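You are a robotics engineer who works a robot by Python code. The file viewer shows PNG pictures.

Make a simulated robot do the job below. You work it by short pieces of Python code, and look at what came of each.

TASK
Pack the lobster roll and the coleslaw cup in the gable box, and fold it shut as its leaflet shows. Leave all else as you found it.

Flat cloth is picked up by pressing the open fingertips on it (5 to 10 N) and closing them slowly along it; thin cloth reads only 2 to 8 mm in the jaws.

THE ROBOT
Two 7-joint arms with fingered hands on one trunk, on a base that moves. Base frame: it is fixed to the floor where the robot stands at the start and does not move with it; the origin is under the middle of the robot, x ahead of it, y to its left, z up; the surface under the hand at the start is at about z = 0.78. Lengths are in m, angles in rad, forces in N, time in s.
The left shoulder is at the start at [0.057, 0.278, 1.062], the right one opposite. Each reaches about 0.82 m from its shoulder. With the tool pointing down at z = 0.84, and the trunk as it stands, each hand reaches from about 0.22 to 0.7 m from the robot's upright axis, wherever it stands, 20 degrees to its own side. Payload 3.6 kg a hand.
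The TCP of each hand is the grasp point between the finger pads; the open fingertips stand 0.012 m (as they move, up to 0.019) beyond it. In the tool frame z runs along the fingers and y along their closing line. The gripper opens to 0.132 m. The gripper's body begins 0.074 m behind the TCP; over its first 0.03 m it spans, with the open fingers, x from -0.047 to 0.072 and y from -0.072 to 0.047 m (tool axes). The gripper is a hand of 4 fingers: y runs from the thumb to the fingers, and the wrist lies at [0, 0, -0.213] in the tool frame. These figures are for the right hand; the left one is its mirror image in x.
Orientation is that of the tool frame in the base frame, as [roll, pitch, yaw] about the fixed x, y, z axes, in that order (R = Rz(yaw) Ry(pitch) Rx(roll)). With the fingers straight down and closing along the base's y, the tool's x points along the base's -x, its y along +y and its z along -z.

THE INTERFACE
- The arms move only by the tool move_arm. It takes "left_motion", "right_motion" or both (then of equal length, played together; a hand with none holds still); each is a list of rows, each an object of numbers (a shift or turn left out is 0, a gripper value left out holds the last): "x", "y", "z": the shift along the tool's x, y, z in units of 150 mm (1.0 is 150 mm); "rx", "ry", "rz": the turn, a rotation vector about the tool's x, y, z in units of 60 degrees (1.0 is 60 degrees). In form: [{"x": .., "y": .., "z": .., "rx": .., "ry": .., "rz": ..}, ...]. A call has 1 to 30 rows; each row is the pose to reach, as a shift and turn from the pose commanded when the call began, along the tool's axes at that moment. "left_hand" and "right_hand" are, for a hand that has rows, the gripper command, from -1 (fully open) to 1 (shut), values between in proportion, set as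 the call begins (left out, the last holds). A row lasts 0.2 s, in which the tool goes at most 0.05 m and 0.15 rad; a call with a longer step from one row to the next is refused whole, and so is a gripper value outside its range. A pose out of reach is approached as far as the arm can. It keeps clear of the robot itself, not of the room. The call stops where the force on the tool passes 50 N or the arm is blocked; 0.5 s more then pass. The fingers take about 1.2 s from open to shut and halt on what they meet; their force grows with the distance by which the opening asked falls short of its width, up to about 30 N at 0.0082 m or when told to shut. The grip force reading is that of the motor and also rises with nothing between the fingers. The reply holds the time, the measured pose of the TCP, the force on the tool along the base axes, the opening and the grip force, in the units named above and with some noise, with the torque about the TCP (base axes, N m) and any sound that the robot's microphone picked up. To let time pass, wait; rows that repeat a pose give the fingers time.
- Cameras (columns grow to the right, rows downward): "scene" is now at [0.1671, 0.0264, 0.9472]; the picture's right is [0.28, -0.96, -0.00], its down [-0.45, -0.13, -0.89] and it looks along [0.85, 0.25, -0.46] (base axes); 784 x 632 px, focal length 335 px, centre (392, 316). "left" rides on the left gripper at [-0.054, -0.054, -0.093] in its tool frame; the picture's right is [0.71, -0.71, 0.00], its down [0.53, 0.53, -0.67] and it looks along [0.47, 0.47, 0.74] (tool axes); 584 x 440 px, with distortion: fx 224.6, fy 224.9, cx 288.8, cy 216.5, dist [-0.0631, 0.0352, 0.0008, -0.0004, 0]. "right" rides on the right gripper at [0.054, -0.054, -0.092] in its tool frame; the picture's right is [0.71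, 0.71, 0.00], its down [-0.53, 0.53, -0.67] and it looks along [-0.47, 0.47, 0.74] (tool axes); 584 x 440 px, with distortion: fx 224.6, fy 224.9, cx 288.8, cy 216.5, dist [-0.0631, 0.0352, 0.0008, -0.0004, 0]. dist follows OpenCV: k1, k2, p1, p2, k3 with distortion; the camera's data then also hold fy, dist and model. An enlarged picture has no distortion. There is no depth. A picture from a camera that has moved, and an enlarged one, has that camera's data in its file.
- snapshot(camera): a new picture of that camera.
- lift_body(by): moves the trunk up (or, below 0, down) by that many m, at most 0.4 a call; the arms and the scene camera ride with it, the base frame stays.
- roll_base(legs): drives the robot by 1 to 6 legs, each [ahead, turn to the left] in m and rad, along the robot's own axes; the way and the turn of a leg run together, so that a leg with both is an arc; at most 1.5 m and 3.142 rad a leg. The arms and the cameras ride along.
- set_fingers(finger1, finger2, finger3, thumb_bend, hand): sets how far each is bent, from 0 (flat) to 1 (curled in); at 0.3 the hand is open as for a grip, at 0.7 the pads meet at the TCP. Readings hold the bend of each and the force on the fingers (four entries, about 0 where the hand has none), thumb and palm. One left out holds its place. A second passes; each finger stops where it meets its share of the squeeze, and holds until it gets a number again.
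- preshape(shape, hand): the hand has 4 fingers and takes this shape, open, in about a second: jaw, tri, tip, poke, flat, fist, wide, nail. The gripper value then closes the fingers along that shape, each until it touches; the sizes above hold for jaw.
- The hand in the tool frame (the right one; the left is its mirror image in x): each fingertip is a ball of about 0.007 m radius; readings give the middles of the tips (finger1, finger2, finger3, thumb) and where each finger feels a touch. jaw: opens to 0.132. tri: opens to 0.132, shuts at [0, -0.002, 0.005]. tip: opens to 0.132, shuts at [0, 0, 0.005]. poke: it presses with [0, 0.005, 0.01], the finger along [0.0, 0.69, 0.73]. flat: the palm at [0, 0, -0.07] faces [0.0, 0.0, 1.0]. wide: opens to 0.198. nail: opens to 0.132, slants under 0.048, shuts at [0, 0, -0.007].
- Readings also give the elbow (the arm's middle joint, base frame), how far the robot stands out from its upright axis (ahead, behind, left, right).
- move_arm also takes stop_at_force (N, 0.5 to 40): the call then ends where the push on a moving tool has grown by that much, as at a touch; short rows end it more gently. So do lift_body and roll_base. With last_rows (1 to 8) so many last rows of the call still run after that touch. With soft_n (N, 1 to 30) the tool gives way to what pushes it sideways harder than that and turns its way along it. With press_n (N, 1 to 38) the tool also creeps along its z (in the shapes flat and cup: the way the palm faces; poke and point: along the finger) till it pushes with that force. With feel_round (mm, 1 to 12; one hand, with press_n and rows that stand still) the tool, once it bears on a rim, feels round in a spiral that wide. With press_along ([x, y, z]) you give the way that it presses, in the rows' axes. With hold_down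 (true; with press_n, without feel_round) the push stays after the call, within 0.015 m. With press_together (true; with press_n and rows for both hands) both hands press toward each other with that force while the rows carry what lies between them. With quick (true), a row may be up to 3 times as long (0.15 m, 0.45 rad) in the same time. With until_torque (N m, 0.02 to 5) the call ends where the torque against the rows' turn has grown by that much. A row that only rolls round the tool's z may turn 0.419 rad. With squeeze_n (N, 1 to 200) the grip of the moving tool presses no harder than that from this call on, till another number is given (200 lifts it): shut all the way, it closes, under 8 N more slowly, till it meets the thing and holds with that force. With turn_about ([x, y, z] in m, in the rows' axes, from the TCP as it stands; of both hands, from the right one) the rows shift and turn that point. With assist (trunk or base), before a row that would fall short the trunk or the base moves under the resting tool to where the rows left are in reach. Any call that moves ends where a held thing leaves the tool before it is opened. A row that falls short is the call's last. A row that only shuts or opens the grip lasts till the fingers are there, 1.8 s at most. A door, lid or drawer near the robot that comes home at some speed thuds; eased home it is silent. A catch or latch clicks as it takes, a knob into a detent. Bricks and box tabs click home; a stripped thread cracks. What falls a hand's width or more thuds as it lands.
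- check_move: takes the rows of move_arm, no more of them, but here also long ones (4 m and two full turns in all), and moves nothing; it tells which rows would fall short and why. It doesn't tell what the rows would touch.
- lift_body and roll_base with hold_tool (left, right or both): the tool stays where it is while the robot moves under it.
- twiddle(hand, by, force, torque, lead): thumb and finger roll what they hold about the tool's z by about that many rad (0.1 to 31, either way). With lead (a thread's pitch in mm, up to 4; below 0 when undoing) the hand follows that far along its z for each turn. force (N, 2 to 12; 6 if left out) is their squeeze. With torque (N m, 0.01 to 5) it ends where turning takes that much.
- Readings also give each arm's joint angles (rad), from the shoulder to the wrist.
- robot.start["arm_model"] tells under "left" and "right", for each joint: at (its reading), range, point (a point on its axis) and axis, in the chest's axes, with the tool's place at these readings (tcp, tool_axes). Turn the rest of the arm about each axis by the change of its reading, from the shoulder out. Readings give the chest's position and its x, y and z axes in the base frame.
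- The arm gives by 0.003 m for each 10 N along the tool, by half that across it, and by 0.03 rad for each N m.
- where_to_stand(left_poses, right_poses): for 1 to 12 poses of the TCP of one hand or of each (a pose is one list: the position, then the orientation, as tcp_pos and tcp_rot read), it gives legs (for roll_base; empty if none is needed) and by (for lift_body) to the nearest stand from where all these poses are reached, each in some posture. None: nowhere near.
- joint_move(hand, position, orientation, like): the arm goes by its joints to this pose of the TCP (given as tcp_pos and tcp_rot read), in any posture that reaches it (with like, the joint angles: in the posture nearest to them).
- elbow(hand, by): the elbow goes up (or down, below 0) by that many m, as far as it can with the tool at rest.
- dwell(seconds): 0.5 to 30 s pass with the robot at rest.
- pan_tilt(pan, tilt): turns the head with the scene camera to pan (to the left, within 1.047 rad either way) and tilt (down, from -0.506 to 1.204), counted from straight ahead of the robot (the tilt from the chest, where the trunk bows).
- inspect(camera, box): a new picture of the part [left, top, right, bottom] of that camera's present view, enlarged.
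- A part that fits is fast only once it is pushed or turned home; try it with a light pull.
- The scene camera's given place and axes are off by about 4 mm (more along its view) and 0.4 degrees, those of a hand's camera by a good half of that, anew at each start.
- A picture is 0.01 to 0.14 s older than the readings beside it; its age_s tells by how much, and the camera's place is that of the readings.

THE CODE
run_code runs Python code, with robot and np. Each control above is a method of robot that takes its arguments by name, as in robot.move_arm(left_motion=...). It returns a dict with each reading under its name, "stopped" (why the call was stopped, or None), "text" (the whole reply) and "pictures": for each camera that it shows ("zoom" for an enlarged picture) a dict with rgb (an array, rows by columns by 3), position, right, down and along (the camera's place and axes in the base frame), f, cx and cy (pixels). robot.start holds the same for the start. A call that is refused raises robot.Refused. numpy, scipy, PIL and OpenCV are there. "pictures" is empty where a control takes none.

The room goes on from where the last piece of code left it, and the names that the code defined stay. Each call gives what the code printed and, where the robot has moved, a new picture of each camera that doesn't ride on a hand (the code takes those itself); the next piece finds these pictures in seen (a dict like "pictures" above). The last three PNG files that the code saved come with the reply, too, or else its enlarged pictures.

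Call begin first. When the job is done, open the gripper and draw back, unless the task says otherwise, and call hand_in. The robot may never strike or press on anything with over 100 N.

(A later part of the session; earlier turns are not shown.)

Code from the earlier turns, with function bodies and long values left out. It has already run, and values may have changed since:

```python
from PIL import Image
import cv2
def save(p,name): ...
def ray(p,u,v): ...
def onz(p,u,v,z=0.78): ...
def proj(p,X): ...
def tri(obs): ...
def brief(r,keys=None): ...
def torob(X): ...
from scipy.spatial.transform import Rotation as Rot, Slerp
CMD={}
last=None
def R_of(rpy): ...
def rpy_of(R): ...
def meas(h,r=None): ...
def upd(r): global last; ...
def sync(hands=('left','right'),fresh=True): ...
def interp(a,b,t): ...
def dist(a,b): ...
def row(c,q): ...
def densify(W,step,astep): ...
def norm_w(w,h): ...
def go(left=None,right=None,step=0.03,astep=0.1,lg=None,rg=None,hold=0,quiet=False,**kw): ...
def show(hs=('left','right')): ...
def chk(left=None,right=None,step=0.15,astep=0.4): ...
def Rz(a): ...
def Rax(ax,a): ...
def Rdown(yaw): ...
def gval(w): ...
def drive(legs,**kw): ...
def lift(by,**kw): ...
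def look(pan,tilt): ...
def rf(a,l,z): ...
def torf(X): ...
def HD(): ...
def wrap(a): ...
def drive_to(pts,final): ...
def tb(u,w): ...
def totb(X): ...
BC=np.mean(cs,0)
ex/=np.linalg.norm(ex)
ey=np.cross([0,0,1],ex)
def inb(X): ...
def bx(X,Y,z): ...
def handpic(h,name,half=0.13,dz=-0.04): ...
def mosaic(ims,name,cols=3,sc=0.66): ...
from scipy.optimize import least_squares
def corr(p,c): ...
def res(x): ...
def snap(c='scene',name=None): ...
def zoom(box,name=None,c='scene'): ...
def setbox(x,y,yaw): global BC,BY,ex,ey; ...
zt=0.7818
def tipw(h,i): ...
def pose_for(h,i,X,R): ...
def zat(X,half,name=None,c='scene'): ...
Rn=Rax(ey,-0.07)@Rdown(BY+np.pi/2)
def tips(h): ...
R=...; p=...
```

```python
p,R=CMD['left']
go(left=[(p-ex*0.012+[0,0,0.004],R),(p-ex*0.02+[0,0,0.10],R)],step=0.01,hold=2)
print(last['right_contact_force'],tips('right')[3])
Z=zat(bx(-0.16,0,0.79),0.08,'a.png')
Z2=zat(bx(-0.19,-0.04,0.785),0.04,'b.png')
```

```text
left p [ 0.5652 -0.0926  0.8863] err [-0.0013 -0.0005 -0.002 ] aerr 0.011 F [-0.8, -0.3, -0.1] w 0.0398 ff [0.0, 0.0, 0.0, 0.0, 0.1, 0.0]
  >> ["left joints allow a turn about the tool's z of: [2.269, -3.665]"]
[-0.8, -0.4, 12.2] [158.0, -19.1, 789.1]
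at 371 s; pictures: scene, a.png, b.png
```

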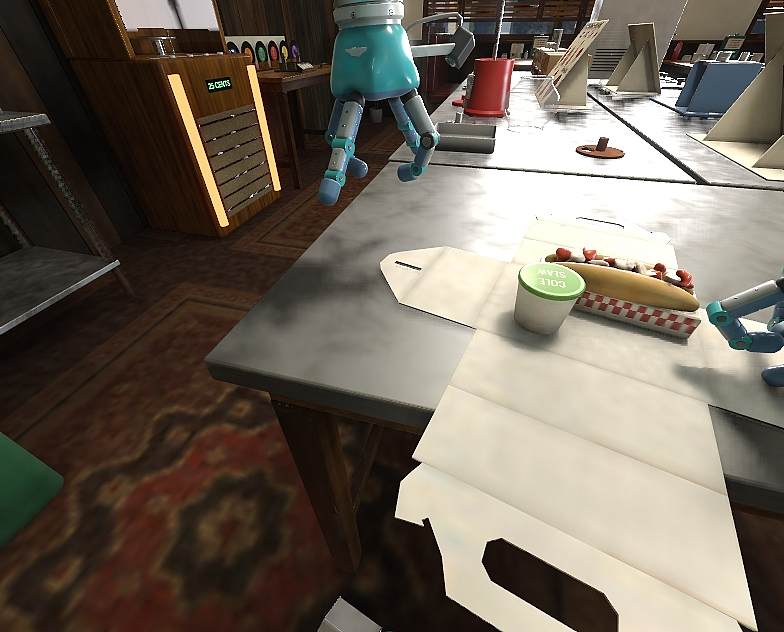

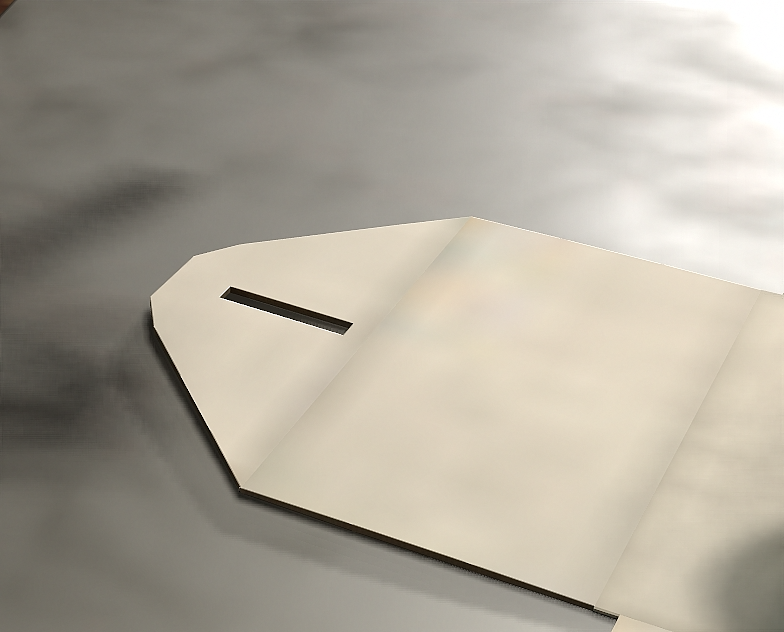

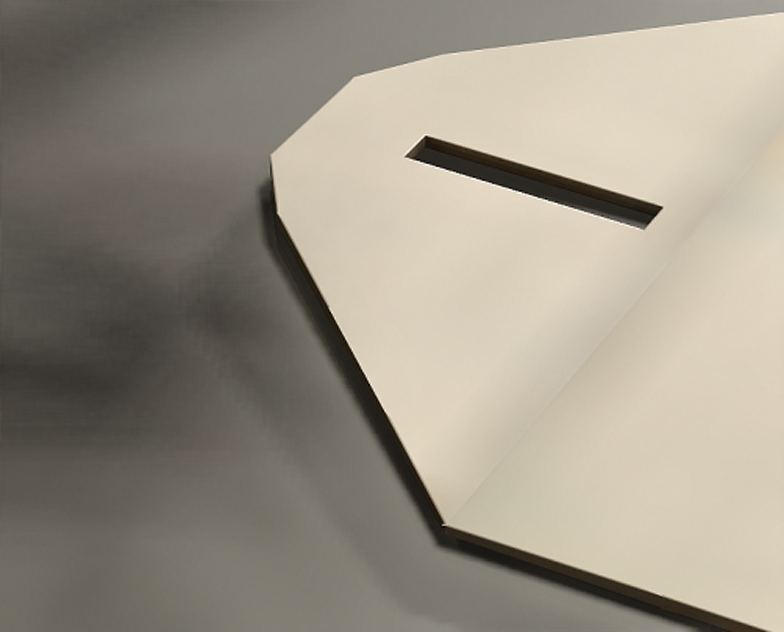

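```python
GA,GB,GE=0.0946,0.0727,0.100
LW,LR,LH=0.0795,0.0715,0.060
LE,LG=0.084,0.058
ST=dict(x=0.808,y=-0.09,yaw=0.0,Aw=0,Ar=0,Ah=0,Bw=0,Br=0,Bh=0,Cw=0,Cg=0,Dw=0,Dg=0)
def mp(panel,a,b,st=None):
    """point on panel: a along the crease, b away from it; angles in degrees"""
    st=st or ST; d=np.radians
    if panel=='base': q=np.array([a,b,0])
    elif panel[0] in 'AB':
        k=panel[0]; s=-1 if k=='A' else 1; angs=np.cumsum([d(st[k+'w']),d(st[k+'r']),-d(st[k+'h'])]); i='wrh'.index(panel[1])
        L=[LW,LR,LH][:i]+[b]; q=np.array([a,s*(GB+sum(l*np.cos(t) for l,t in zip(L,angs))),sum(l*np.sin(t) for l,t in zip(L,angs))])
    else:
        k=panel[0]; s=-1 if k=='C' else 1; angs=np.cumsum([d(st[k+'w']),d(st[k+'g'])]); i='wg'.index(panel[1])
        L=[LE,LG][:i]+[b]; q=np.array([s*(GE+sum(l*np.cos(t) for l,t in zip(L,angs))),a,sum(l*np.sin(t) for l,t in zip(L,angs))])
    return np.array([st['x'],st['y'],zt+st.get('z',0)])+Rz(st['yaw'])@q
half=[(.0865,0),(.0945,.0183),(.0875,.0393),(.0695,.0355),(.0707,.0335),(.069,.030),(.055,.044),(.046,.060)]
HOUT=half+[(-a,b) for a,b in half[::-1]]
HHOLE=[(.027,.0195),(.034,.026),(.034,.036),(.027,.0425),(-.027,.0425),(-.034,.036),(-.034,.026),(-.027,.0195)]
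GOUT=[(.072,0),(.0245,.050),(.012,.058),(-.012,.058),(-.0245,.050),(-.072,0)]
SLOT=[(.0031,.0058),(.0031,.0415),(-.0031,.0415),(-.0031,.0058)]
def polys():
    o=[('base',[(GE,GB),(-GE,GB),(-GE,-GB),(GE,-GB)])]
    for k in 'AB': o+=[(k+'w',[(GA,0),(GA,LW),(-GA,LW),(-GA,0)]),(k+'r',[(GA,0),(GA,LR),(-GA,LR),(-GA,0)]),(k+'h',HOUT),(k+'h',HHOLE)]
    for k in 'CD': o+=[(k+'w',[(.0725,0),(.0725,LE),(-.0725,LE),(-.0725,0)]),(k+'g',GOUT),(k+'g',SLOT)]
    return o
def overlay(p,name,st=None):
    im=p['rgb'].copy()
    for pan,pts in polys():
        for i in range(len(pts)):
            a,b=np.array(pts[i]),np.array(pts[(i+1)%len(pts)])
            Q=[mp(pan,*(a+(b-a)*t),st) for t in np.linspace(0,1,5)]
            if min((q-p['position'])@p['along']/np.linalg.norm(q-p['position']) for q in Q)<0.3: continue
            uv=np.array([proj(p,q) for q in Q])
            cv2.polylines(im,[np.int32(np.clip(uv,-3000,3000)*8)],False,(255,0,0),1,cv2.LINE_AA,3)
    Image.fromarray(im).save(name); return im
def fit(obs,free,apply=True):
    def f(x):
        st=dict(ST); st.update(zip(free,x))
        return np.concatenate([proj(p,mp(pan,a,b,st))-[u,v] for p,L in obs for pan,a,b,u,v in L]+[[(st[k]-ST[k])*0.01 for k in free]])
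    s=least_squares(f,[float(ST[k]) for k in free],x_scale=[0.001 if k in 'xyz' else 0.01 if k=='yaw' else 1 for k in free])
    print({k:round(float(v),4) for k,v in zip(free,s.x)},'res',np.round(s.fun[:-len(free)],1))
    if apply: ST.update(zip(free,map(float,s.x))); setbox(ST['x'],ST['y'],ST['yaw'])
ZC=Z
look(0,0.8)
Z3=zoom([150,150,630,560],'a.png')
overlay(Z3,'b.png');
```

```text
at 372 s; pictures: scene, a.png, b.png
```

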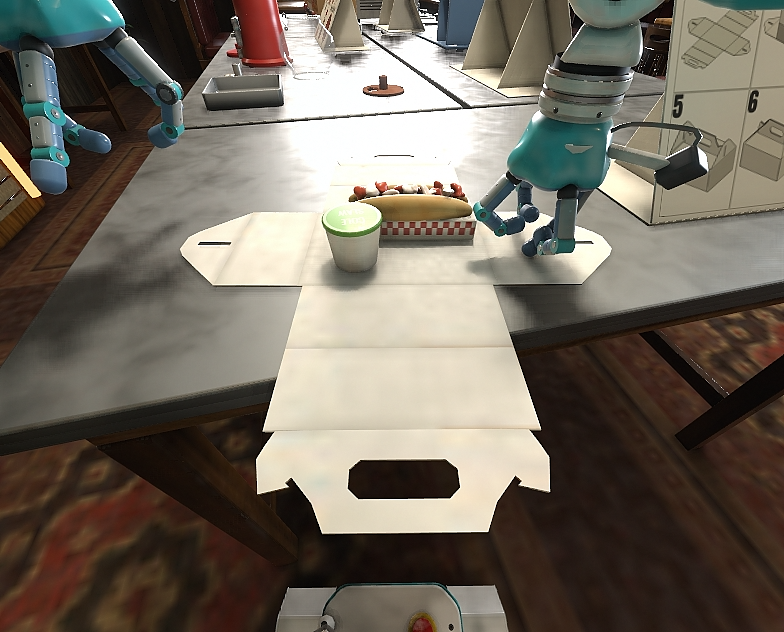

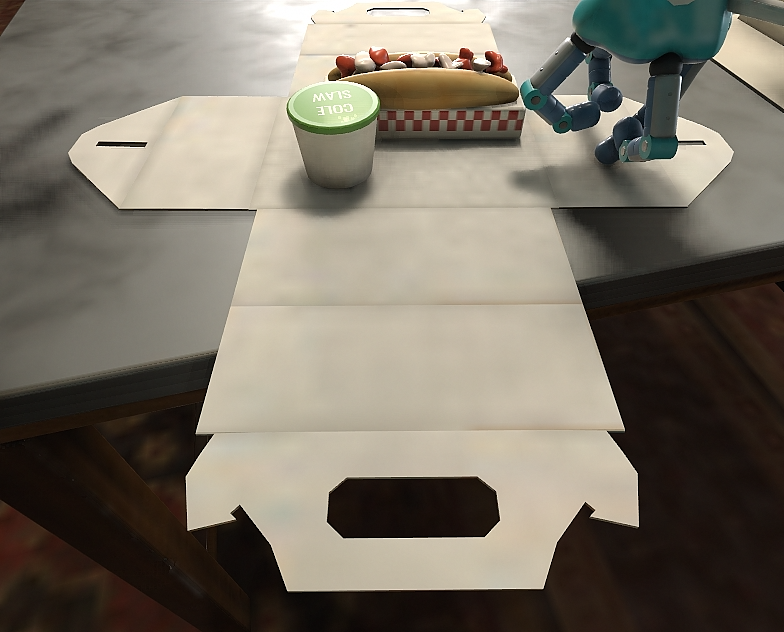

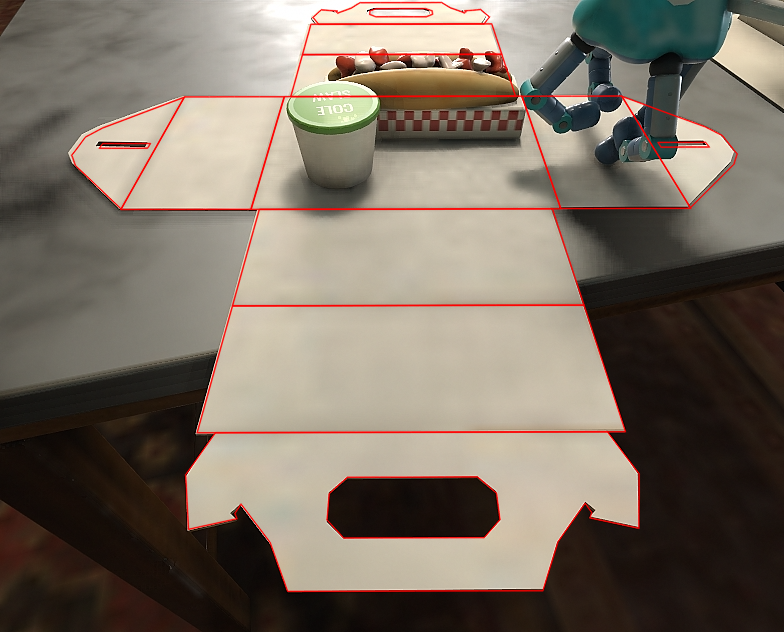

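```python
fit([(Z3,[('Aw',-GA,0,256,209),('Aw',GA,0,552,208),('Ar',-GA,LR,195,433),('Ar',GA,LR,624,431),('Br',-GA,LR,308,24),('Br',GA,LR,491,24),('Dw',-.072,LE,688,206)])],['x','y','yaw'])
p,R=meas('right'); CMD['right']=(p,R)
go(right=[(p+[0,0,0.06],R),(rf(0.33,-0.25,0.92),R)],step=0.02)
upd(robot.preshape(shape='jaw',hand='right'))
upd(robot.preshape(shape='poke',hand='left'))
def holddown(h,X,R,n=12,above=0.1):
    X=np.array(X,float)
    go(**{h:[pose_for(h,3,X+[0,0,above],R),pose_for(h,3,X+[0,0,0.016],R)]},step=0.02,quiet=True)
    go(**{h:pose_for(h,3,X-[0,0,0.002],R)},step=0.002,stop_at_force=3,quiet=True)
    go(**{h:CMD[h]},hold=5,press_n=n,hold_down=True,press_along=list(CMD[h][1].T@[0,0,-1]))
holddown('left',bx(-0.145,-0.03,zt),Rdown(BY+np.pi/2),n=10)
def frame(zax,yax):
    zax=np.array(zax,float);zax/=np.linalg.norm(zax);yax=np.array(yax,float);yax=yax-zax*(yax@zax);yax/=np.linalg.norm(yax)
    return np.array([np.cross(yax,zax),yax,zax]).T
UP=np.array([0,0,1.])
for roll in [45,135,225,315]:
    R0=Rax(ex,np.radians(roll))@frame(-ex,UP)
    def arcA(deg):
        Q=Rax(ex,-np.radians(deg)); hng=bx(0,-GB,zt)
        return (hng+Q@(bx(0.085,-0.195,zt)-hng),Q@R0)
    print(roll,'cam',R0@[0.054,-0.054,0])
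    chk(right=[(bx(0.15,-0.22,0.88),R0),(bx(0.13,-0.195,zt),R0),arcA(0),arcA(50),arcA(105)])
```

```text
{'x': 0.8069, 'y': -0.0901, 'yaw': 0.0026} res [ 1.4  0.3 -1.5  0.2  0.3  0.1 -0.2 -0.   0.8 -0.  -1.3 -0.6  0.3  0.9]
right p [ 1.0444 -0.2445  0.914 ] err [ 0.0006 -0.0016 -0.006 ] aerr 0.005 F [-0.2, -0.5, -0.2] w 0.0 ff [0.0, 0.0, 0.1, 0.0, 0.0, 0.1]
  >> ["right joints allow a turn about the tool's z of: [3.142, -2.793]"]
STOPPED: stopped in row 7 (left hand): the force on the tool changed by as much as was asked; the commanded pose now lies on the row's line, as far along as the tool got
left p [ 0.6639 -0.1205  0.7941] err [0. 0. 0.] aerr 0.000 F [0.3, -1.0, 10.0] w 0.0 ff [0.1, 0.0, 0.1, 0.1, 10.6, 0.0]
  >> ["left joints allow a turn about the tool's z of: [2.618, -3.84]"]
45 cam [ 0.      0.     -0.0764]
every row is in reach
right fingertips at the last pose, as now bent (base frame): [[0.888, -0.169, 0.957], [0.889, -0.069, 0.93], [0.889, -0.096, 0.83], [0.889, -0.195, 0.858]]
135 cam [-0.0002  0.0764  0.    ]
right hand would fall short: row 2, 3, 4, 5, 6, 7, 8, 9, 10, 11, 12, 13 (row 2: joint 4, 6 at its end (1 is at the shoulder); short by 0.02 m and 0.401 rad; another posture of the arm reaches the last pose; with assist the robot looks for a place from which the rows are in reach)
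right fingertips at the last pose, as now bent (base frame): [[0.889, -0.196, 0.857], [0.888, -0.169, 0.957], [0.889, -0.069, 0.93], [0.889, -0.097, 0.831]]
225 cam [ 0.     -0.      0.0764]
right hand would fall short: row 12, 13, 14, 15 (row 12: the arm would meet the robot's body; short by 0.011 m and 2.025 rad; another posture of the arm reaches the last pose; with assist the robot looks for a place from which the rows are in reach)
right fingertips at the last pose, as now bent (base frame): [[0.889, -0.096, 0.83], [0.889, -0.196, 0.857], [0.888, -0.169, 0.957], [0.889, -0.07, 0.929]]
315 cam [ 0.0002 -0.0764  0.    ]
every row is in reach
right fingertips at the last pose, as now bent (base frame): [[0.889, -0.069, 0.93], [0.889, -0.096, 0.83], [0.889, -0.196, 0.857], [0.888, -0.168, 0.956]]
at 384 s; pictures: scene
```

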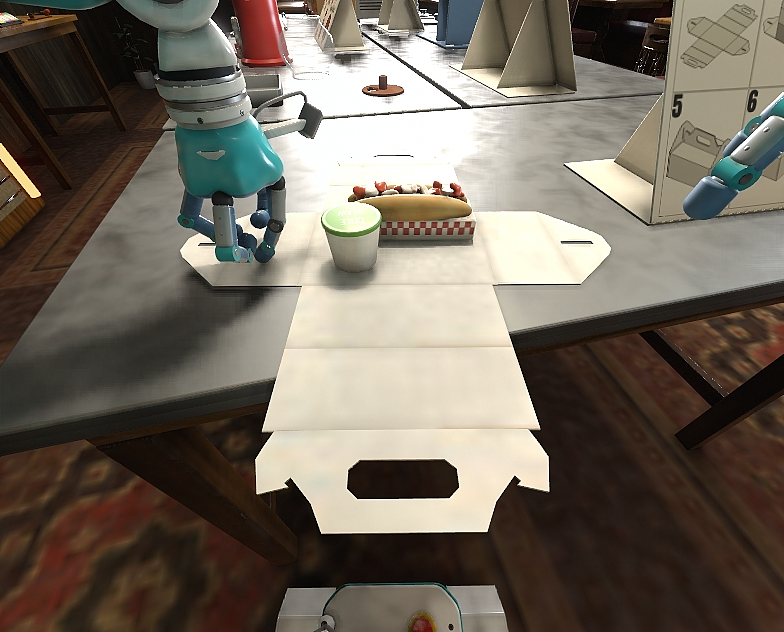

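```python
R0=Rax(ex,np.radians(315))@frame(-ex,UP)
go(right=[(bx(0.17,-0.22,0.88),R0),(bx(0.135,-0.195,zt),R0)],step=0.02,rg=gval(0.045),hold=3)
print(tips('right'))
look(-0.3,0.9)
H=snap('right','a.png')
```

```text
right p [ 0.9447 -0.2874  0.7754] err [ 0.0023 -0.0027 -0.0064] aerr 0.010 F [-0.7, 0.3, 0.2] w 0.0447 ff [0.1, 0.0, 0.0, 0.0, 0.0, 0.1]
  >> ["right joints allow a turn about the tool's z of: [4.363, -2.094]"]
[[132.4, -218.0, 795.6], [132.3, -177.0, 795.3], [132.5, -177.1, 754.7], [132.1, -218.3, 755.5]]
at 391 s; pictures: scene, a.png
```

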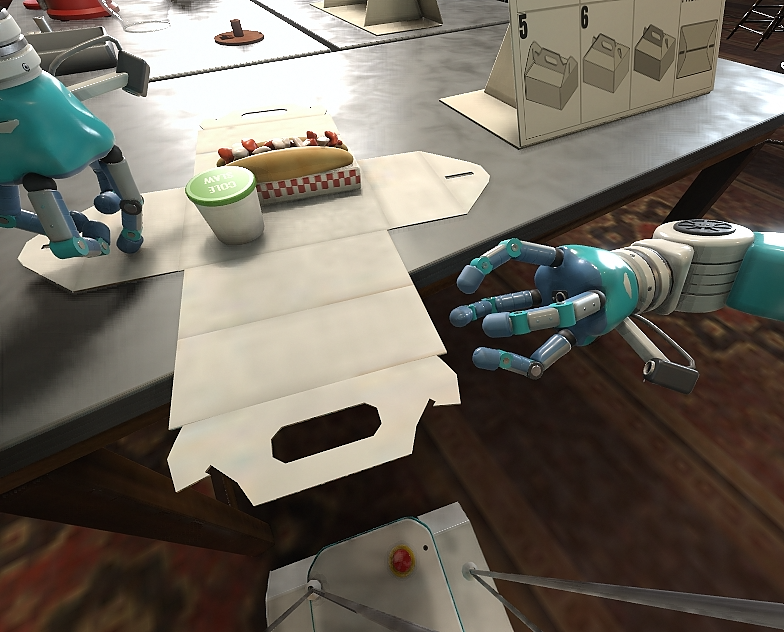

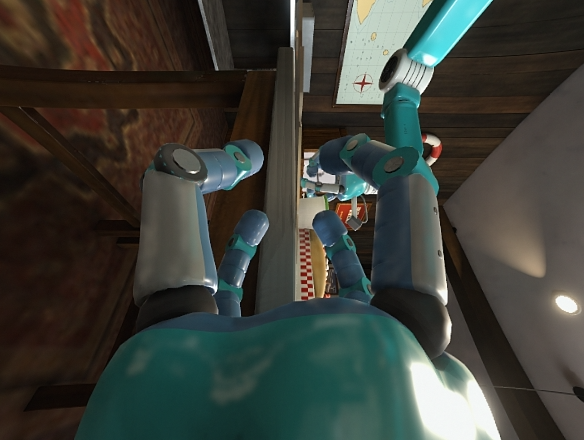

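```python
def resync(h,n=3):
    P=[];Q=[]
    for i in range(n):
        upd(robot.dwell(seconds=0.5)); p,R=meas(h); P.append(p);Q.append(R)
    CMD[h]=(np.mean(P,0),Rot.from_matrix(np.array(Q)).mean().as_matrix())
resync('right')
def arcA(deg,r=0.195-GB,X=0.083):
    Q=Rax(ex,-np.radians(deg)); hng=bx(0,-GB,zt)
    return (hng+Q@(bx(X,-GB-r,zt)-hng),Q@R0)
go(right=[arcA(0,X=0.13),arcA(0)],step=0.01,hold=2)
print(tips('right'))
for a0,a1 in [(0,15),(15,30),(30,50)]:
    go(right=[arcA(a) for a in np.linspace(a0,a1,6)[1:]],step=0.01,hold=4,quiet=True)
    print(a1,last['right_mean force'],last['right_finger forces'],last['right_moment'],last['left_contact_force'])
H=snap('right','a.png')
```

```text
right p [ 0.8903 -0.2859  0.7818] err [-0.0001 -0.001   0.    ] aerr 0.002 F [0.1, 0.8, -0.3] w 0.0447 ff [0.0, 0.0, 0.0, 0.0, 0.0, 0.0]
  >> ["right joints allow a turn about the tool's z of: [4.363, -2.094]"]
[[78.2, -216.4, 802.0], [78.1, -175.5, 801.9], [77.9, -175.3, 761.2], [77.6, -216.5, 761.9]]
15 [-0.13, -0.19, -0.41] [0.0, 0.0, 0.0, 0.1, 0.5, 0.1] [0.01, -0.01, -0.01] [-1.5, -1.1, 9.8]
30 [-0.13, -0.48, -0.86] [0.0, 0.1, 0.0, 0.0, 0.9, 0.0] [0.02, 0.0, 0.01] [-0.7, -1.6, 9.2]
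50 [-0.17, -0.27, -0.81] [0.0, 0.1, 0.0, 0.0, 0.8, 0.1] [0.02, 0.0, 0.03] [-0.5, -0.6, 9.6]
at 402 s; pictures: scene, a.png
```

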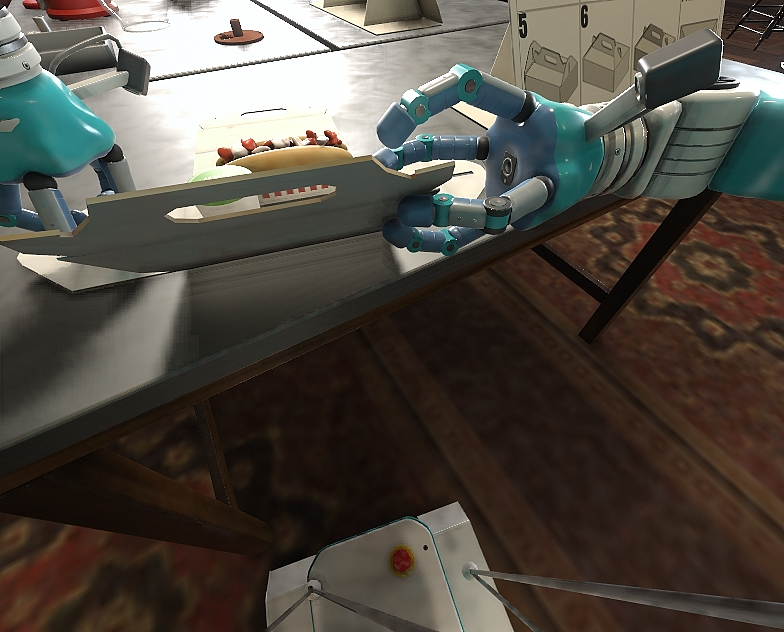

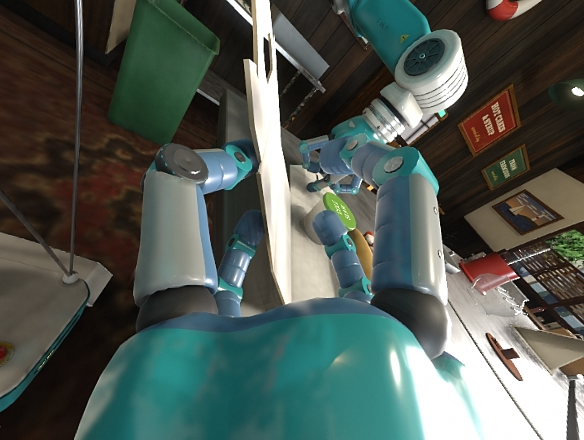

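```python
def plane_ang(h,i,k='A'):
    t=tipw(h,i)-BC; Y=t@ey; s=-1 if k=='A' else 1
    return np.degrees(np.arctan2(t[2],s*Y-GB)),np.hypot(t[2],s*Y-GB)
for a0,a1 in [(50,70),(70,95)]:
    go(right=[arcA(a) for a in np.linspace(a0,a1,7)[1:]],step=0.01,hold=4,quiet=True)
    print(a1,last['right_mean force'],last['right_finger forces'],plane_ang('right',3),last['left_contact_force'])
for a in [91,87,83,79,75,71]:
    go(right=arcA(a),step=0.005,hold=4,quiet=True)
    print(a,last['right_mean force'],last['right_finger forces'],plane_ang('right',3))
    if last['right_finger forces'][0]>0.25: break
H=snap('right','a.png')
look(-0.1,0.5)
```

```text
70 [-0.11, -0.74, -0.03] [0.1, 0.0, 0.1, 0.0, 0.8, 0.1] (np.float64(61.67790299853932), np.float64(0.1458717888863022)) [-0.5, -1.1, 10.5]
95 [0.09, -0.44, 0.27] [0.1, 0.0, 0.1, 0.0, 0.7, 0.0] (np.float64(86.88889821358923), np.float64(0.14575692501455606)) [-0.8, -0.4, 10.6]
91 [-0.17, -0.7, -0.28] [0.0, 0.0, 0.1, 0.0, 0.4, 0.1] (np.float64(82.38692995608851), np.float64(0.14512143689118995))
87 [0.24, -0.22, -0.04] [0.0, 0.0, 0.0, 0.1, 0.4, 0.1] (np.float64(79.08415507084386), np.float64(0.1432438797824721))
83 [-0.23, -0.34, -0.22] [0.1, 0.0, 0.0, 0.1, 0.3, 0.0] (np.float64(75.53395106079127), np.float64(0.14379073645805981))
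79 [-0.22, -0.13, -0.28] [0.0, 0.0, 0.1, 0.1, 0.3, 0.0] (np.float64(71.33129274159738), np.float64(0.1448206007011724))
75 [0.16, -0.19, -0.29] [0.0, 0.1, 0.0, 0.0, 0.3, 0.0] (np.float64(66.99838413311782), np.float64(0.14560774491998582))
71 [0.01, -0.28, -0.23] [0.0, 0.0, 0.0, 0.0, 0.3, 0.0] (np.float64(63.29691685366939), np.float64(0.14509695075769138))
at 416 s; pictures: scene, a.png
```

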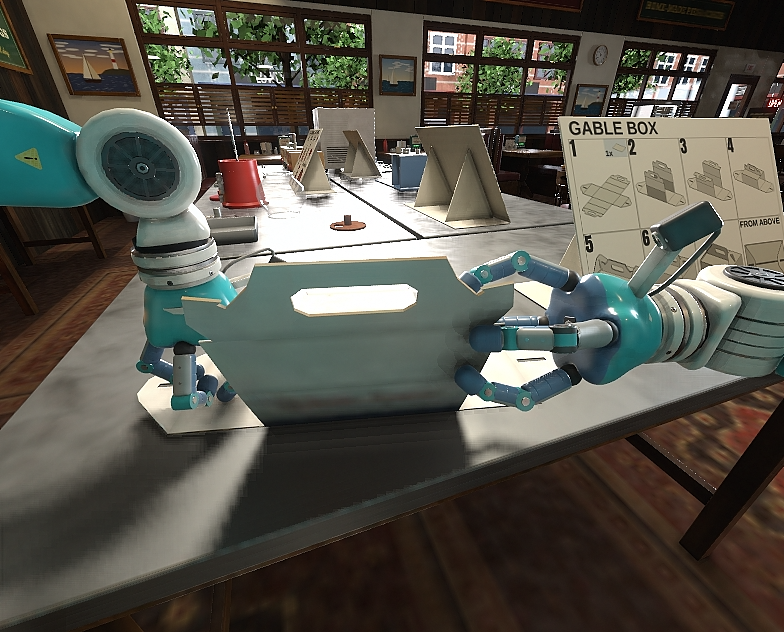

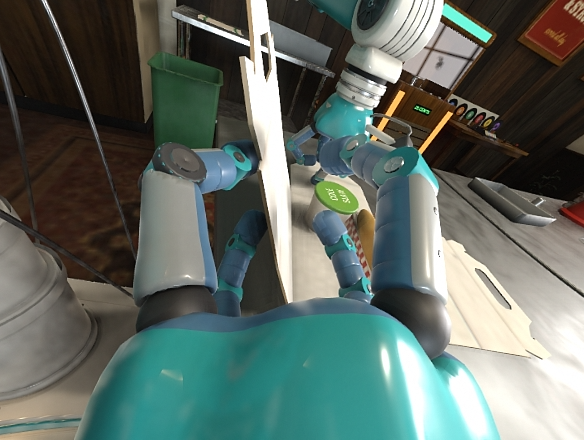

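```python
for a in [65,59,53,47,41,35,29,23]:
    go(right=arcA(a),step=0.008,hold=4,quiet=True)
    print(a,last['right_mean force'],last['right_finger forces'],np.round(plane_ang('right',3),3),last.get('right_touch'))
    if last['right_finger forces'][4]<0.12 and not last.get('right_touch'): break
H=snap('right','a.png')
```

```text
65 [-0.15, -0.04, -0.04] [0.1, 0.0, 0.0, 0.0, 0.0, 0.1] [57.291  0.145] None
at 417 s; pictures: scene, a.png
```

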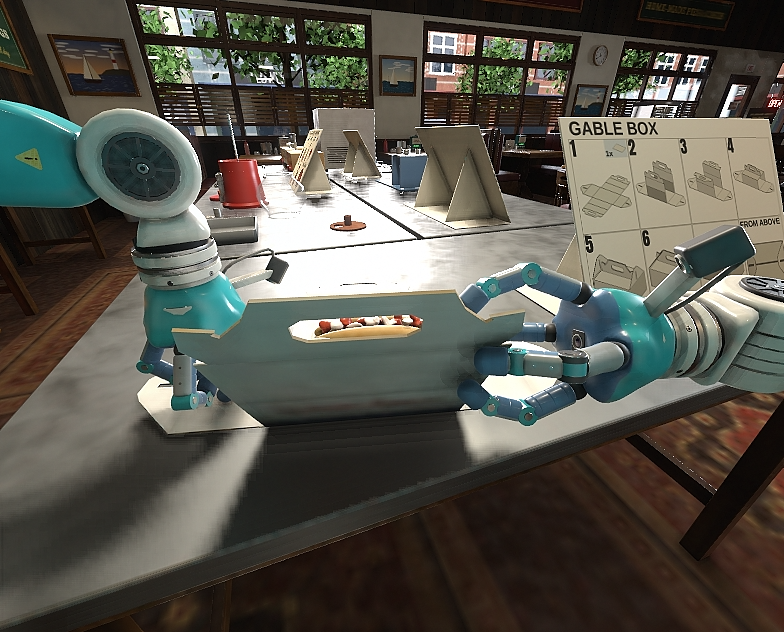

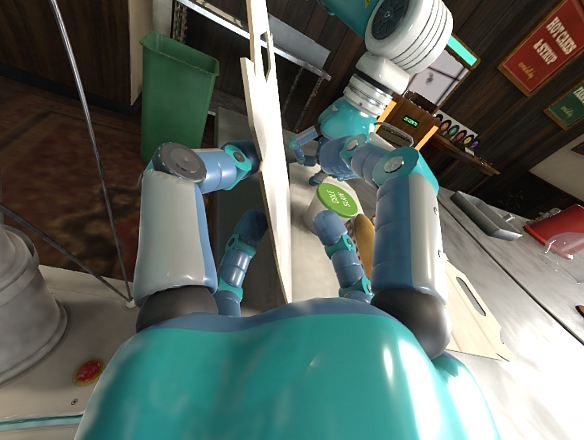

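```python
ims=[]
for a in [59,53,47,41]:
    go(right=arcA(a),step=0.008,hold=4,quiet=True)
    print(a,last['right_mean force'],last['right_finger forces'],np.round(plane_ang('right',3),3),last.get('right_touch'))
    ims.append(snap('right')['rgb'][:330,180:400])
    if last['right_finger forces'][0]>0.25: break
Image.fromarray(np.hstack(ims)).resize((330*len(ims),495)).save('a.png')
```

```text
59 [0.11, -0.24, 0.01] [0.0, 0.1, 0.0, 0.0, 0.1, 0.0] [51.057  0.146] None
53 [0.22, -0.42, -0.08] [0.1, 0.0, 0.0, 0.0, 0.0, 0.1] [45.732  0.146] None
47 [-0.09, -0.01, -0.01] [0.1, 0.0, 0.0, 0.0, 0.0, 0.0] [39.567  0.146] None
41 [0.03, -0.06, -0.04] [0.0, 0.0, 0.1, 0.0, 0.0, 0.1] [33.359  0.146] None
at 422 s; pictures: scene, a.png
```

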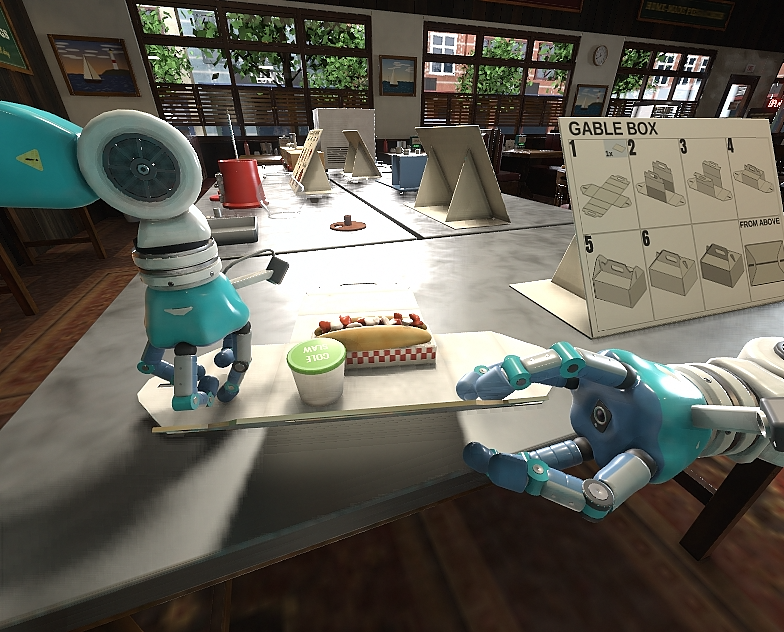

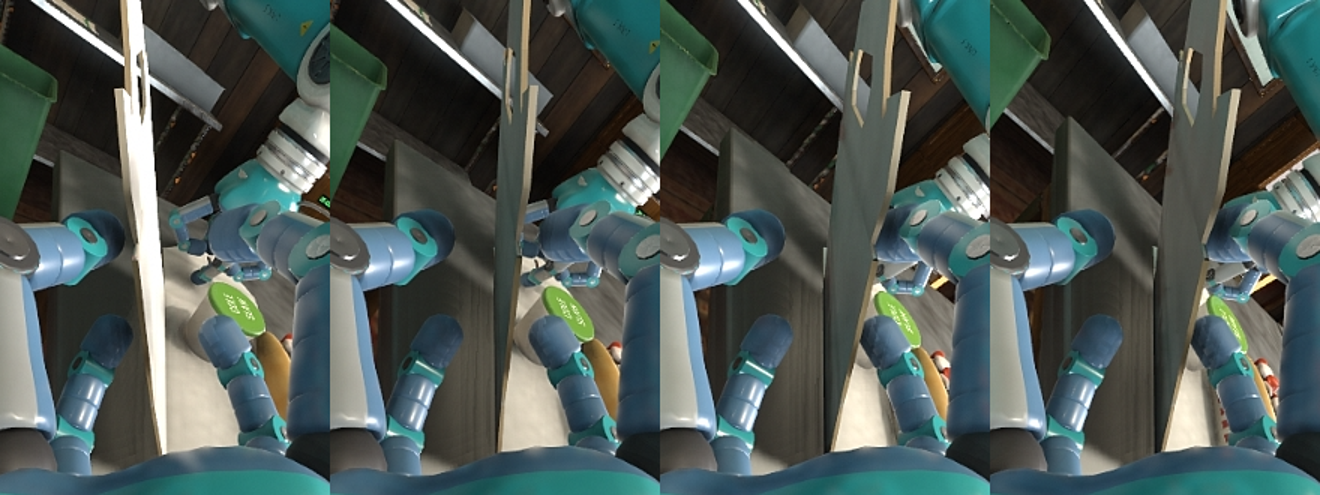

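```python
go(right=[arcA(a) for a in np.linspace(41,102,16)[1:]],step=0.012,hold=3,quiet=True)
print(last['right_finger forces'],plane_ang('right',3))
H=snap('right','a.png')
for i in range(3):
    upd(robot.dwell(seconds=4)); print(last['right_mean force'],last['right_finger forces'])
```

```text
[0.1, 0.0, 0.0, 0.0, 0.5, 0.0] (np.float64(93.79308844605654), np.float64(0.14553475226161253))
[-0.05, -0.48, 0.2] [0.1, 0.1, 0.0, 0.1, 0.5, 0.0]
[0.09, -0.43, 0.11] [0.0, 0.1, 0.0, 0.0, 0.4, 0.0]
[-0.01, -0.28, 0.19] [0.0, 0.0, 0.1, 0.0, 0.4, 0.0]
at 438 s; pictures: scene, a.png
```

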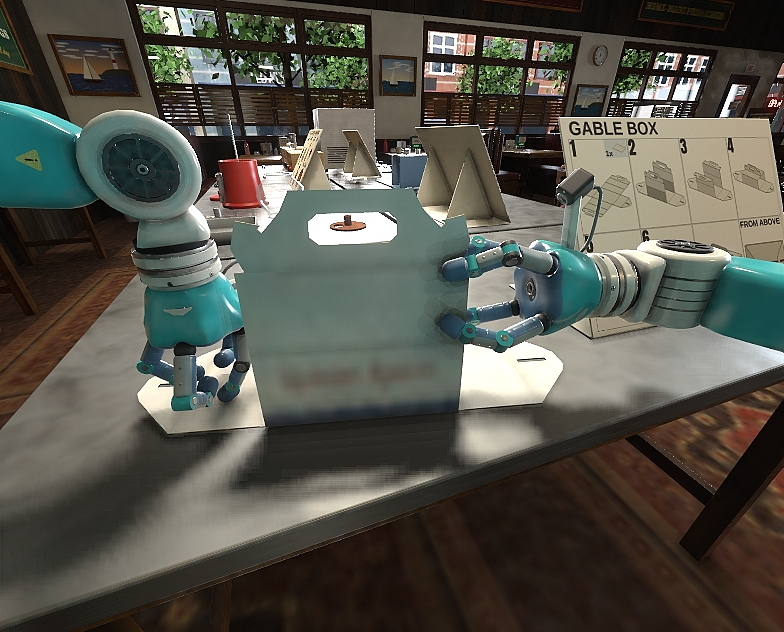

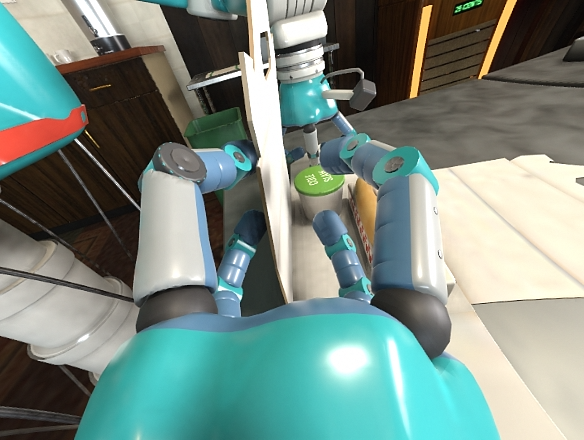

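```python
go(right=arcA(106),step=0.005,hold=2,quiet=True)
for i in range(3):
    upd(robot.dwell(seconds=7)); print(last['right_mean force'],last['right_finger forces'])
ims=[snap('right')['rgb'][:330,180:400]]
for a in [96,88,82,76]:
    go(right=arcA(a),step=0.008,hold=4,quiet=True)
    print(a,last['right_mean force'],last['right_finger forces'],np.round(plane_ang('right',3),3))
    ims.append(snap('right')['rgb'][:330,180:400])
Image.fromarray(np.hstack(ims)).resize((308*len(ims),462)).save('a.png')
```

```text
[-0.01, -0.33, 0.03] [0.0, 0.1, 0.0, 0.0, 0.3, 0.0]
[0.0, -0.34, 0.07] [0.0, 0.1, 0.1, 0.0, 0.4, 0.0]
[-0.12, -0.32, 0.21] [0.0, 0.1, 0.0, 0.0, 0.3, 0.0]
96 [-0.35, -0.35, -0.36] [0.0, 0.0, 0.0, 0.0, 0.3, 0.0] [88.268  0.145]
88 [-0.02, 0.03, -0.04] [0.1, 0.1, 0.0, 0.0, 0.2, 0.1] [79.989  0.144]
82 [-0.02, -0.18, -0.08] [0.0, 0.0, 0.0, 0.0, 0.1, 0.1] [74.075  0.145]
76 [-0.03, -0.2, 0.06] [0.0, 0.0, 0.0, 0.1, 0.1, 0.0] [67.41   0.145]
at 466 s; pictures: scene, a.png
```

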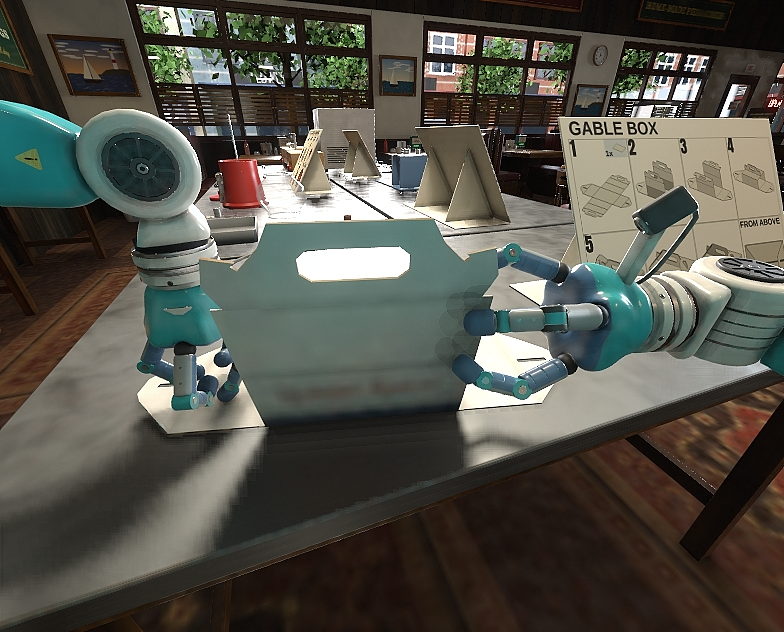

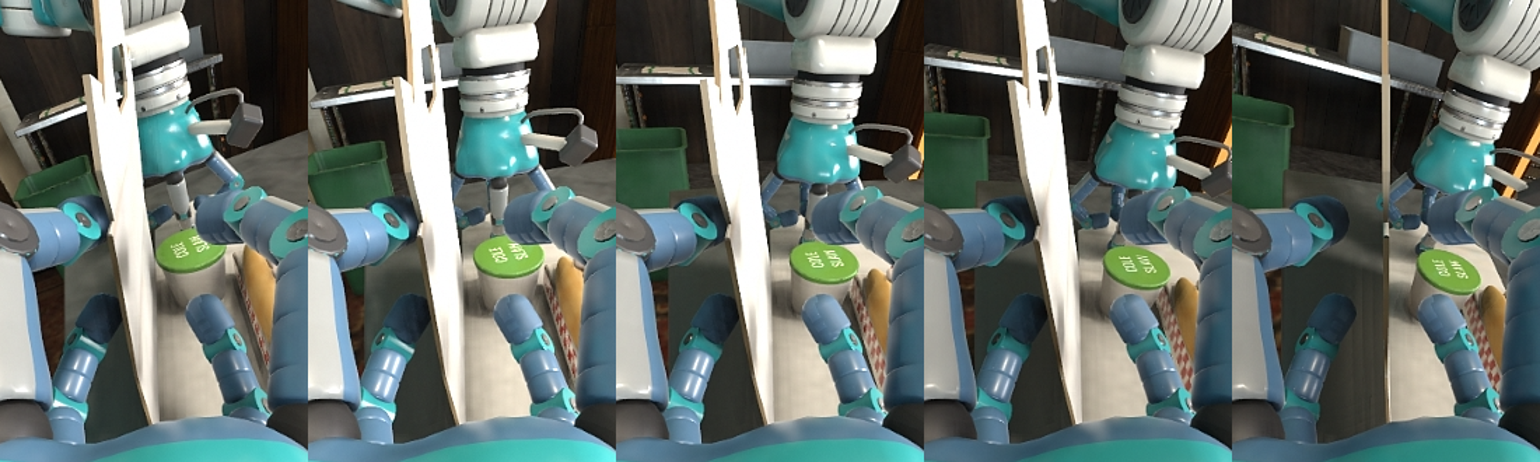

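```python
go(right=[arcA(76,X=0.15)],step=0.012)
go(right=[(rf(0.33,-0.30,0.98),Rdown(HD()))],step=0.025,rg=-1)
p,R=meas('left'); CMD['left']=(p,R)
go(left=[(p+[0,0,0.03],R),(p+[-0.04,0,0.08],R),(rf(0.40,0.27,1.03),R)],step=0.02)
resync('left');resync('right')
lift(0.08)
look(0,0.65)
ST.update(Aw=76)
Z=zoom([170,150,610,500],'a.png'); overlay(Z,'b.png');
```

```text
right p [ 0.957  -0.1926  0.9005] err [-0.0002 -0.0006  0.    ] aerr 0.003 F [-1.1, 0.6, -0.9] w 0.0443 ff [0.0, 0.0, 0.1, 0.1, 0.0, 0.0]
  >> ["right joints allow a turn about the tool's z of: [2.793, -3.84]"]
right p [ 1.0946 -0.2422  0.9803] err [0.0008 0.0002 0.0003] aerr 0.006 F [0.1, 0.5, 0.9] w 0.1307 ff [0.1, 0.0, 0.0, 0.0, 0.0, 0.0]
  >> ["right joints allow a turn about the tool's z of: [3.316, -2.618]"]
left p [ 0.5238 -0.1781  1.0267] err [ 0.0008  0.0007 -0.0033] aerr 0.001 F [0.3, 0.1, 0.7] w 0.0 ff [0.1, 0.0, 0.0, 0.0, 0.0, 0.0]
  >> ["left joints allow a turn about the tool's z of: [2.443, -3.491]"]
None [0.8027, -0.5749, 1.211] [-0.0112, 0.9999, -0.0132] [-0.488, 0.187]
at 483 s; pictures: scene, a.png, b.png
```

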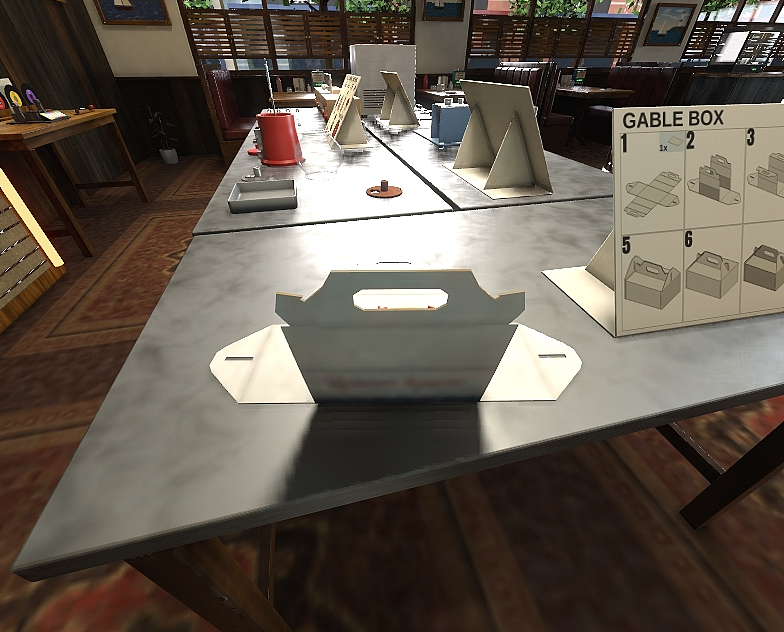

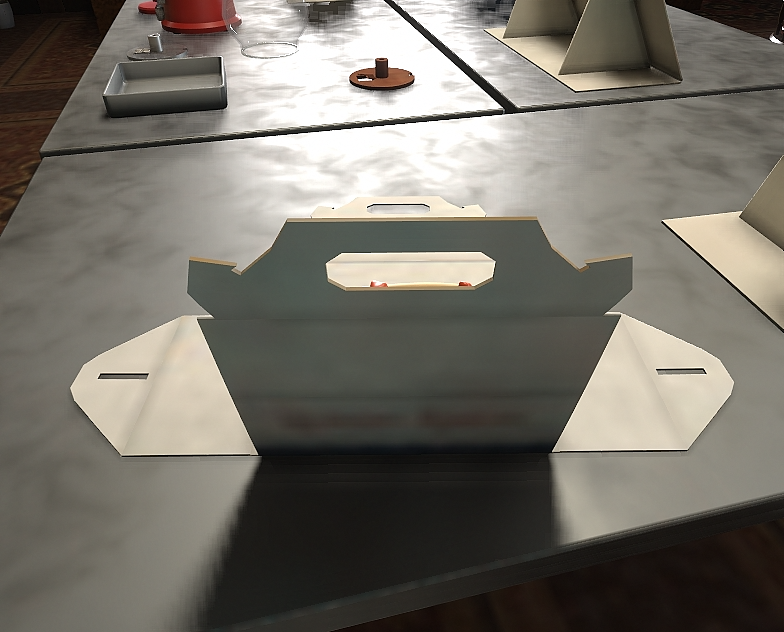

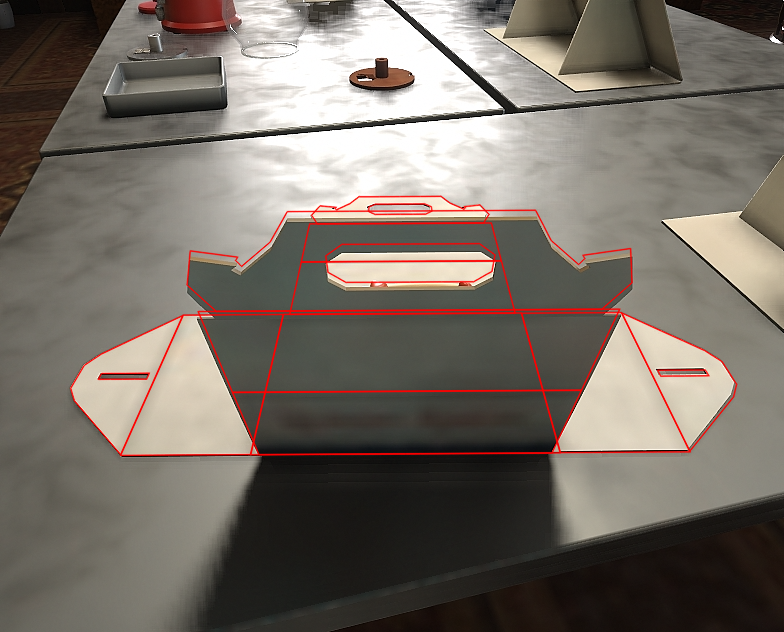

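```python
fit([(Z,[('Ah',-.046,.06,288,218),('Ah',.046,.06,537,216),('Ah',-.0875,.0393,189,257),('Ah',.0875,.0393,633,255),('Cw',-.072,LE,122,455),('Dw',-.072,LE,688,450)])],['x','y','yaw','Aw'])
upd(robot.preshape(shape='jaw',hand='left'))
G=mp('Ah',0,0.051); print(G,torf(G))
Rl=Rdown(BY+np.pi/2-np.pi/4)
w=[(G+[0,0,0.07],Rl),(G+[0,0,0.005],Rl)]
chk(left=w+[(G+[-0.2,0,0.005],Rl),([0.67,-0.04,G[2]],Rz(2.2)@Rl)])
go(left=w[0],step=0.025,lg=gval(0.06))
go(left=w[1],step=0.012,hold=2)
Z=zat(G,0.09,'a.png')
```

```text
{'x': 0.807, 'y': -0.0896, 'yaw': 0.0052, 'Aw': 74.907} res [-0.9  0.3  0.8  0.6  0.2 -0.2 -0.  -1.2 -1.2 -0.7  1.2 -0.4]
[ 0.8077 -0.2149  0.9768] [ 0.3607 -0.0142  0.9768]
every row is in reach
left fingertips at the last pose, as now bent (base frame): [[0.599, -0.028, 0.972], [0.659, -0.11, 0.972], [0.74, -0.05, 0.972], [0.681, 0.031, 0.972]]
left p [ 0.8082 -0.2148  1.048 ] err [0.0005 0.0001 0.0012] aerr 0.007 F [-0.8, -0.4, -0.1] w 0.0585 ff [0.0, 0.0, 0.0, 0.0, 0.1, 0.0]
  >> ["left joints allow a turn about the tool's z of: [2.269, -3.665]"]
left p [ 0.8081 -0.2148  0.9823] err [0.0004 0.0001 0.0005] aerr 0.004 F [0.3, -0.8, 0.2] w 0.0585 ff [0.1, 0.0, 0.0, 0.0, 0.0, 0.1]
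  >> ["left joints allow a turn about the tool's z of: [2.269, -3.84]"]
at 489 s; pictures: scene, a.png
```

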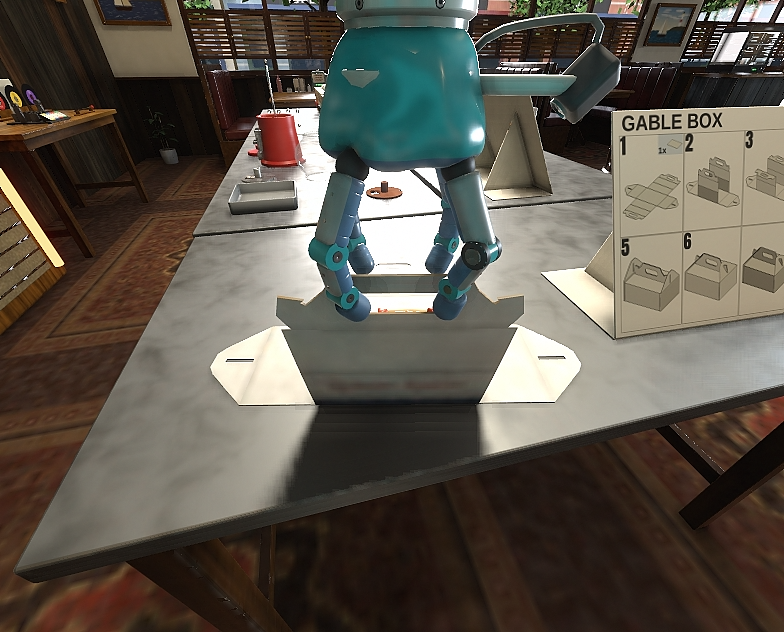

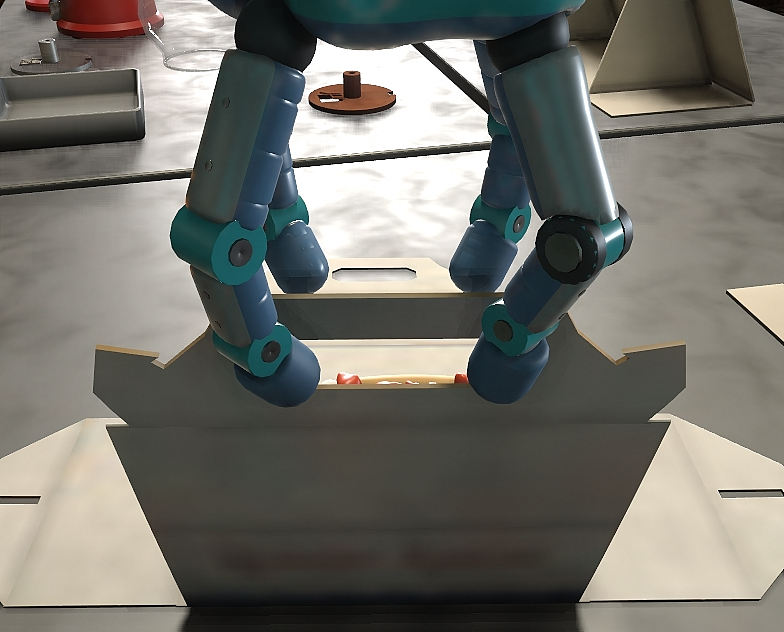

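```python
go(left=CMD['left'],lg=1,hold=8,squeeze_n=15)
print(last['left_fingertips'],last.get('left_touch'))
Z=zat(G,0.06,'a.png')
H=snap('left','b.png')
```

```text
left p [ 0.808  -0.2145  0.9821] err [0.0003 0.0004 0.0003] aerr 0.003 F [0.4, 0.7, 0.2] w 0.0019 ff [13.4, 10.7, 15.6, 0.0, 18.5, 0.0]
  >> ["left joints allow a turn about the tool's z of: [2.269, -3.84]"]
[[-0.0086, -0.0003, 0.0054], [0.0, 0.0091, 0.0059], [0.0062, 0.0003, 0.0049], [-0.0003, -0.0059, 0.0052]] [[-0.0057, -0.0032, 0.0086], [0.0031, 0.0062, 0.0074], [0.0034, 0.0012, 0.0055], [-0.0014, -0.0032, 0.0049]]
at 492 s; pictures: scene, a.png, b.png
```

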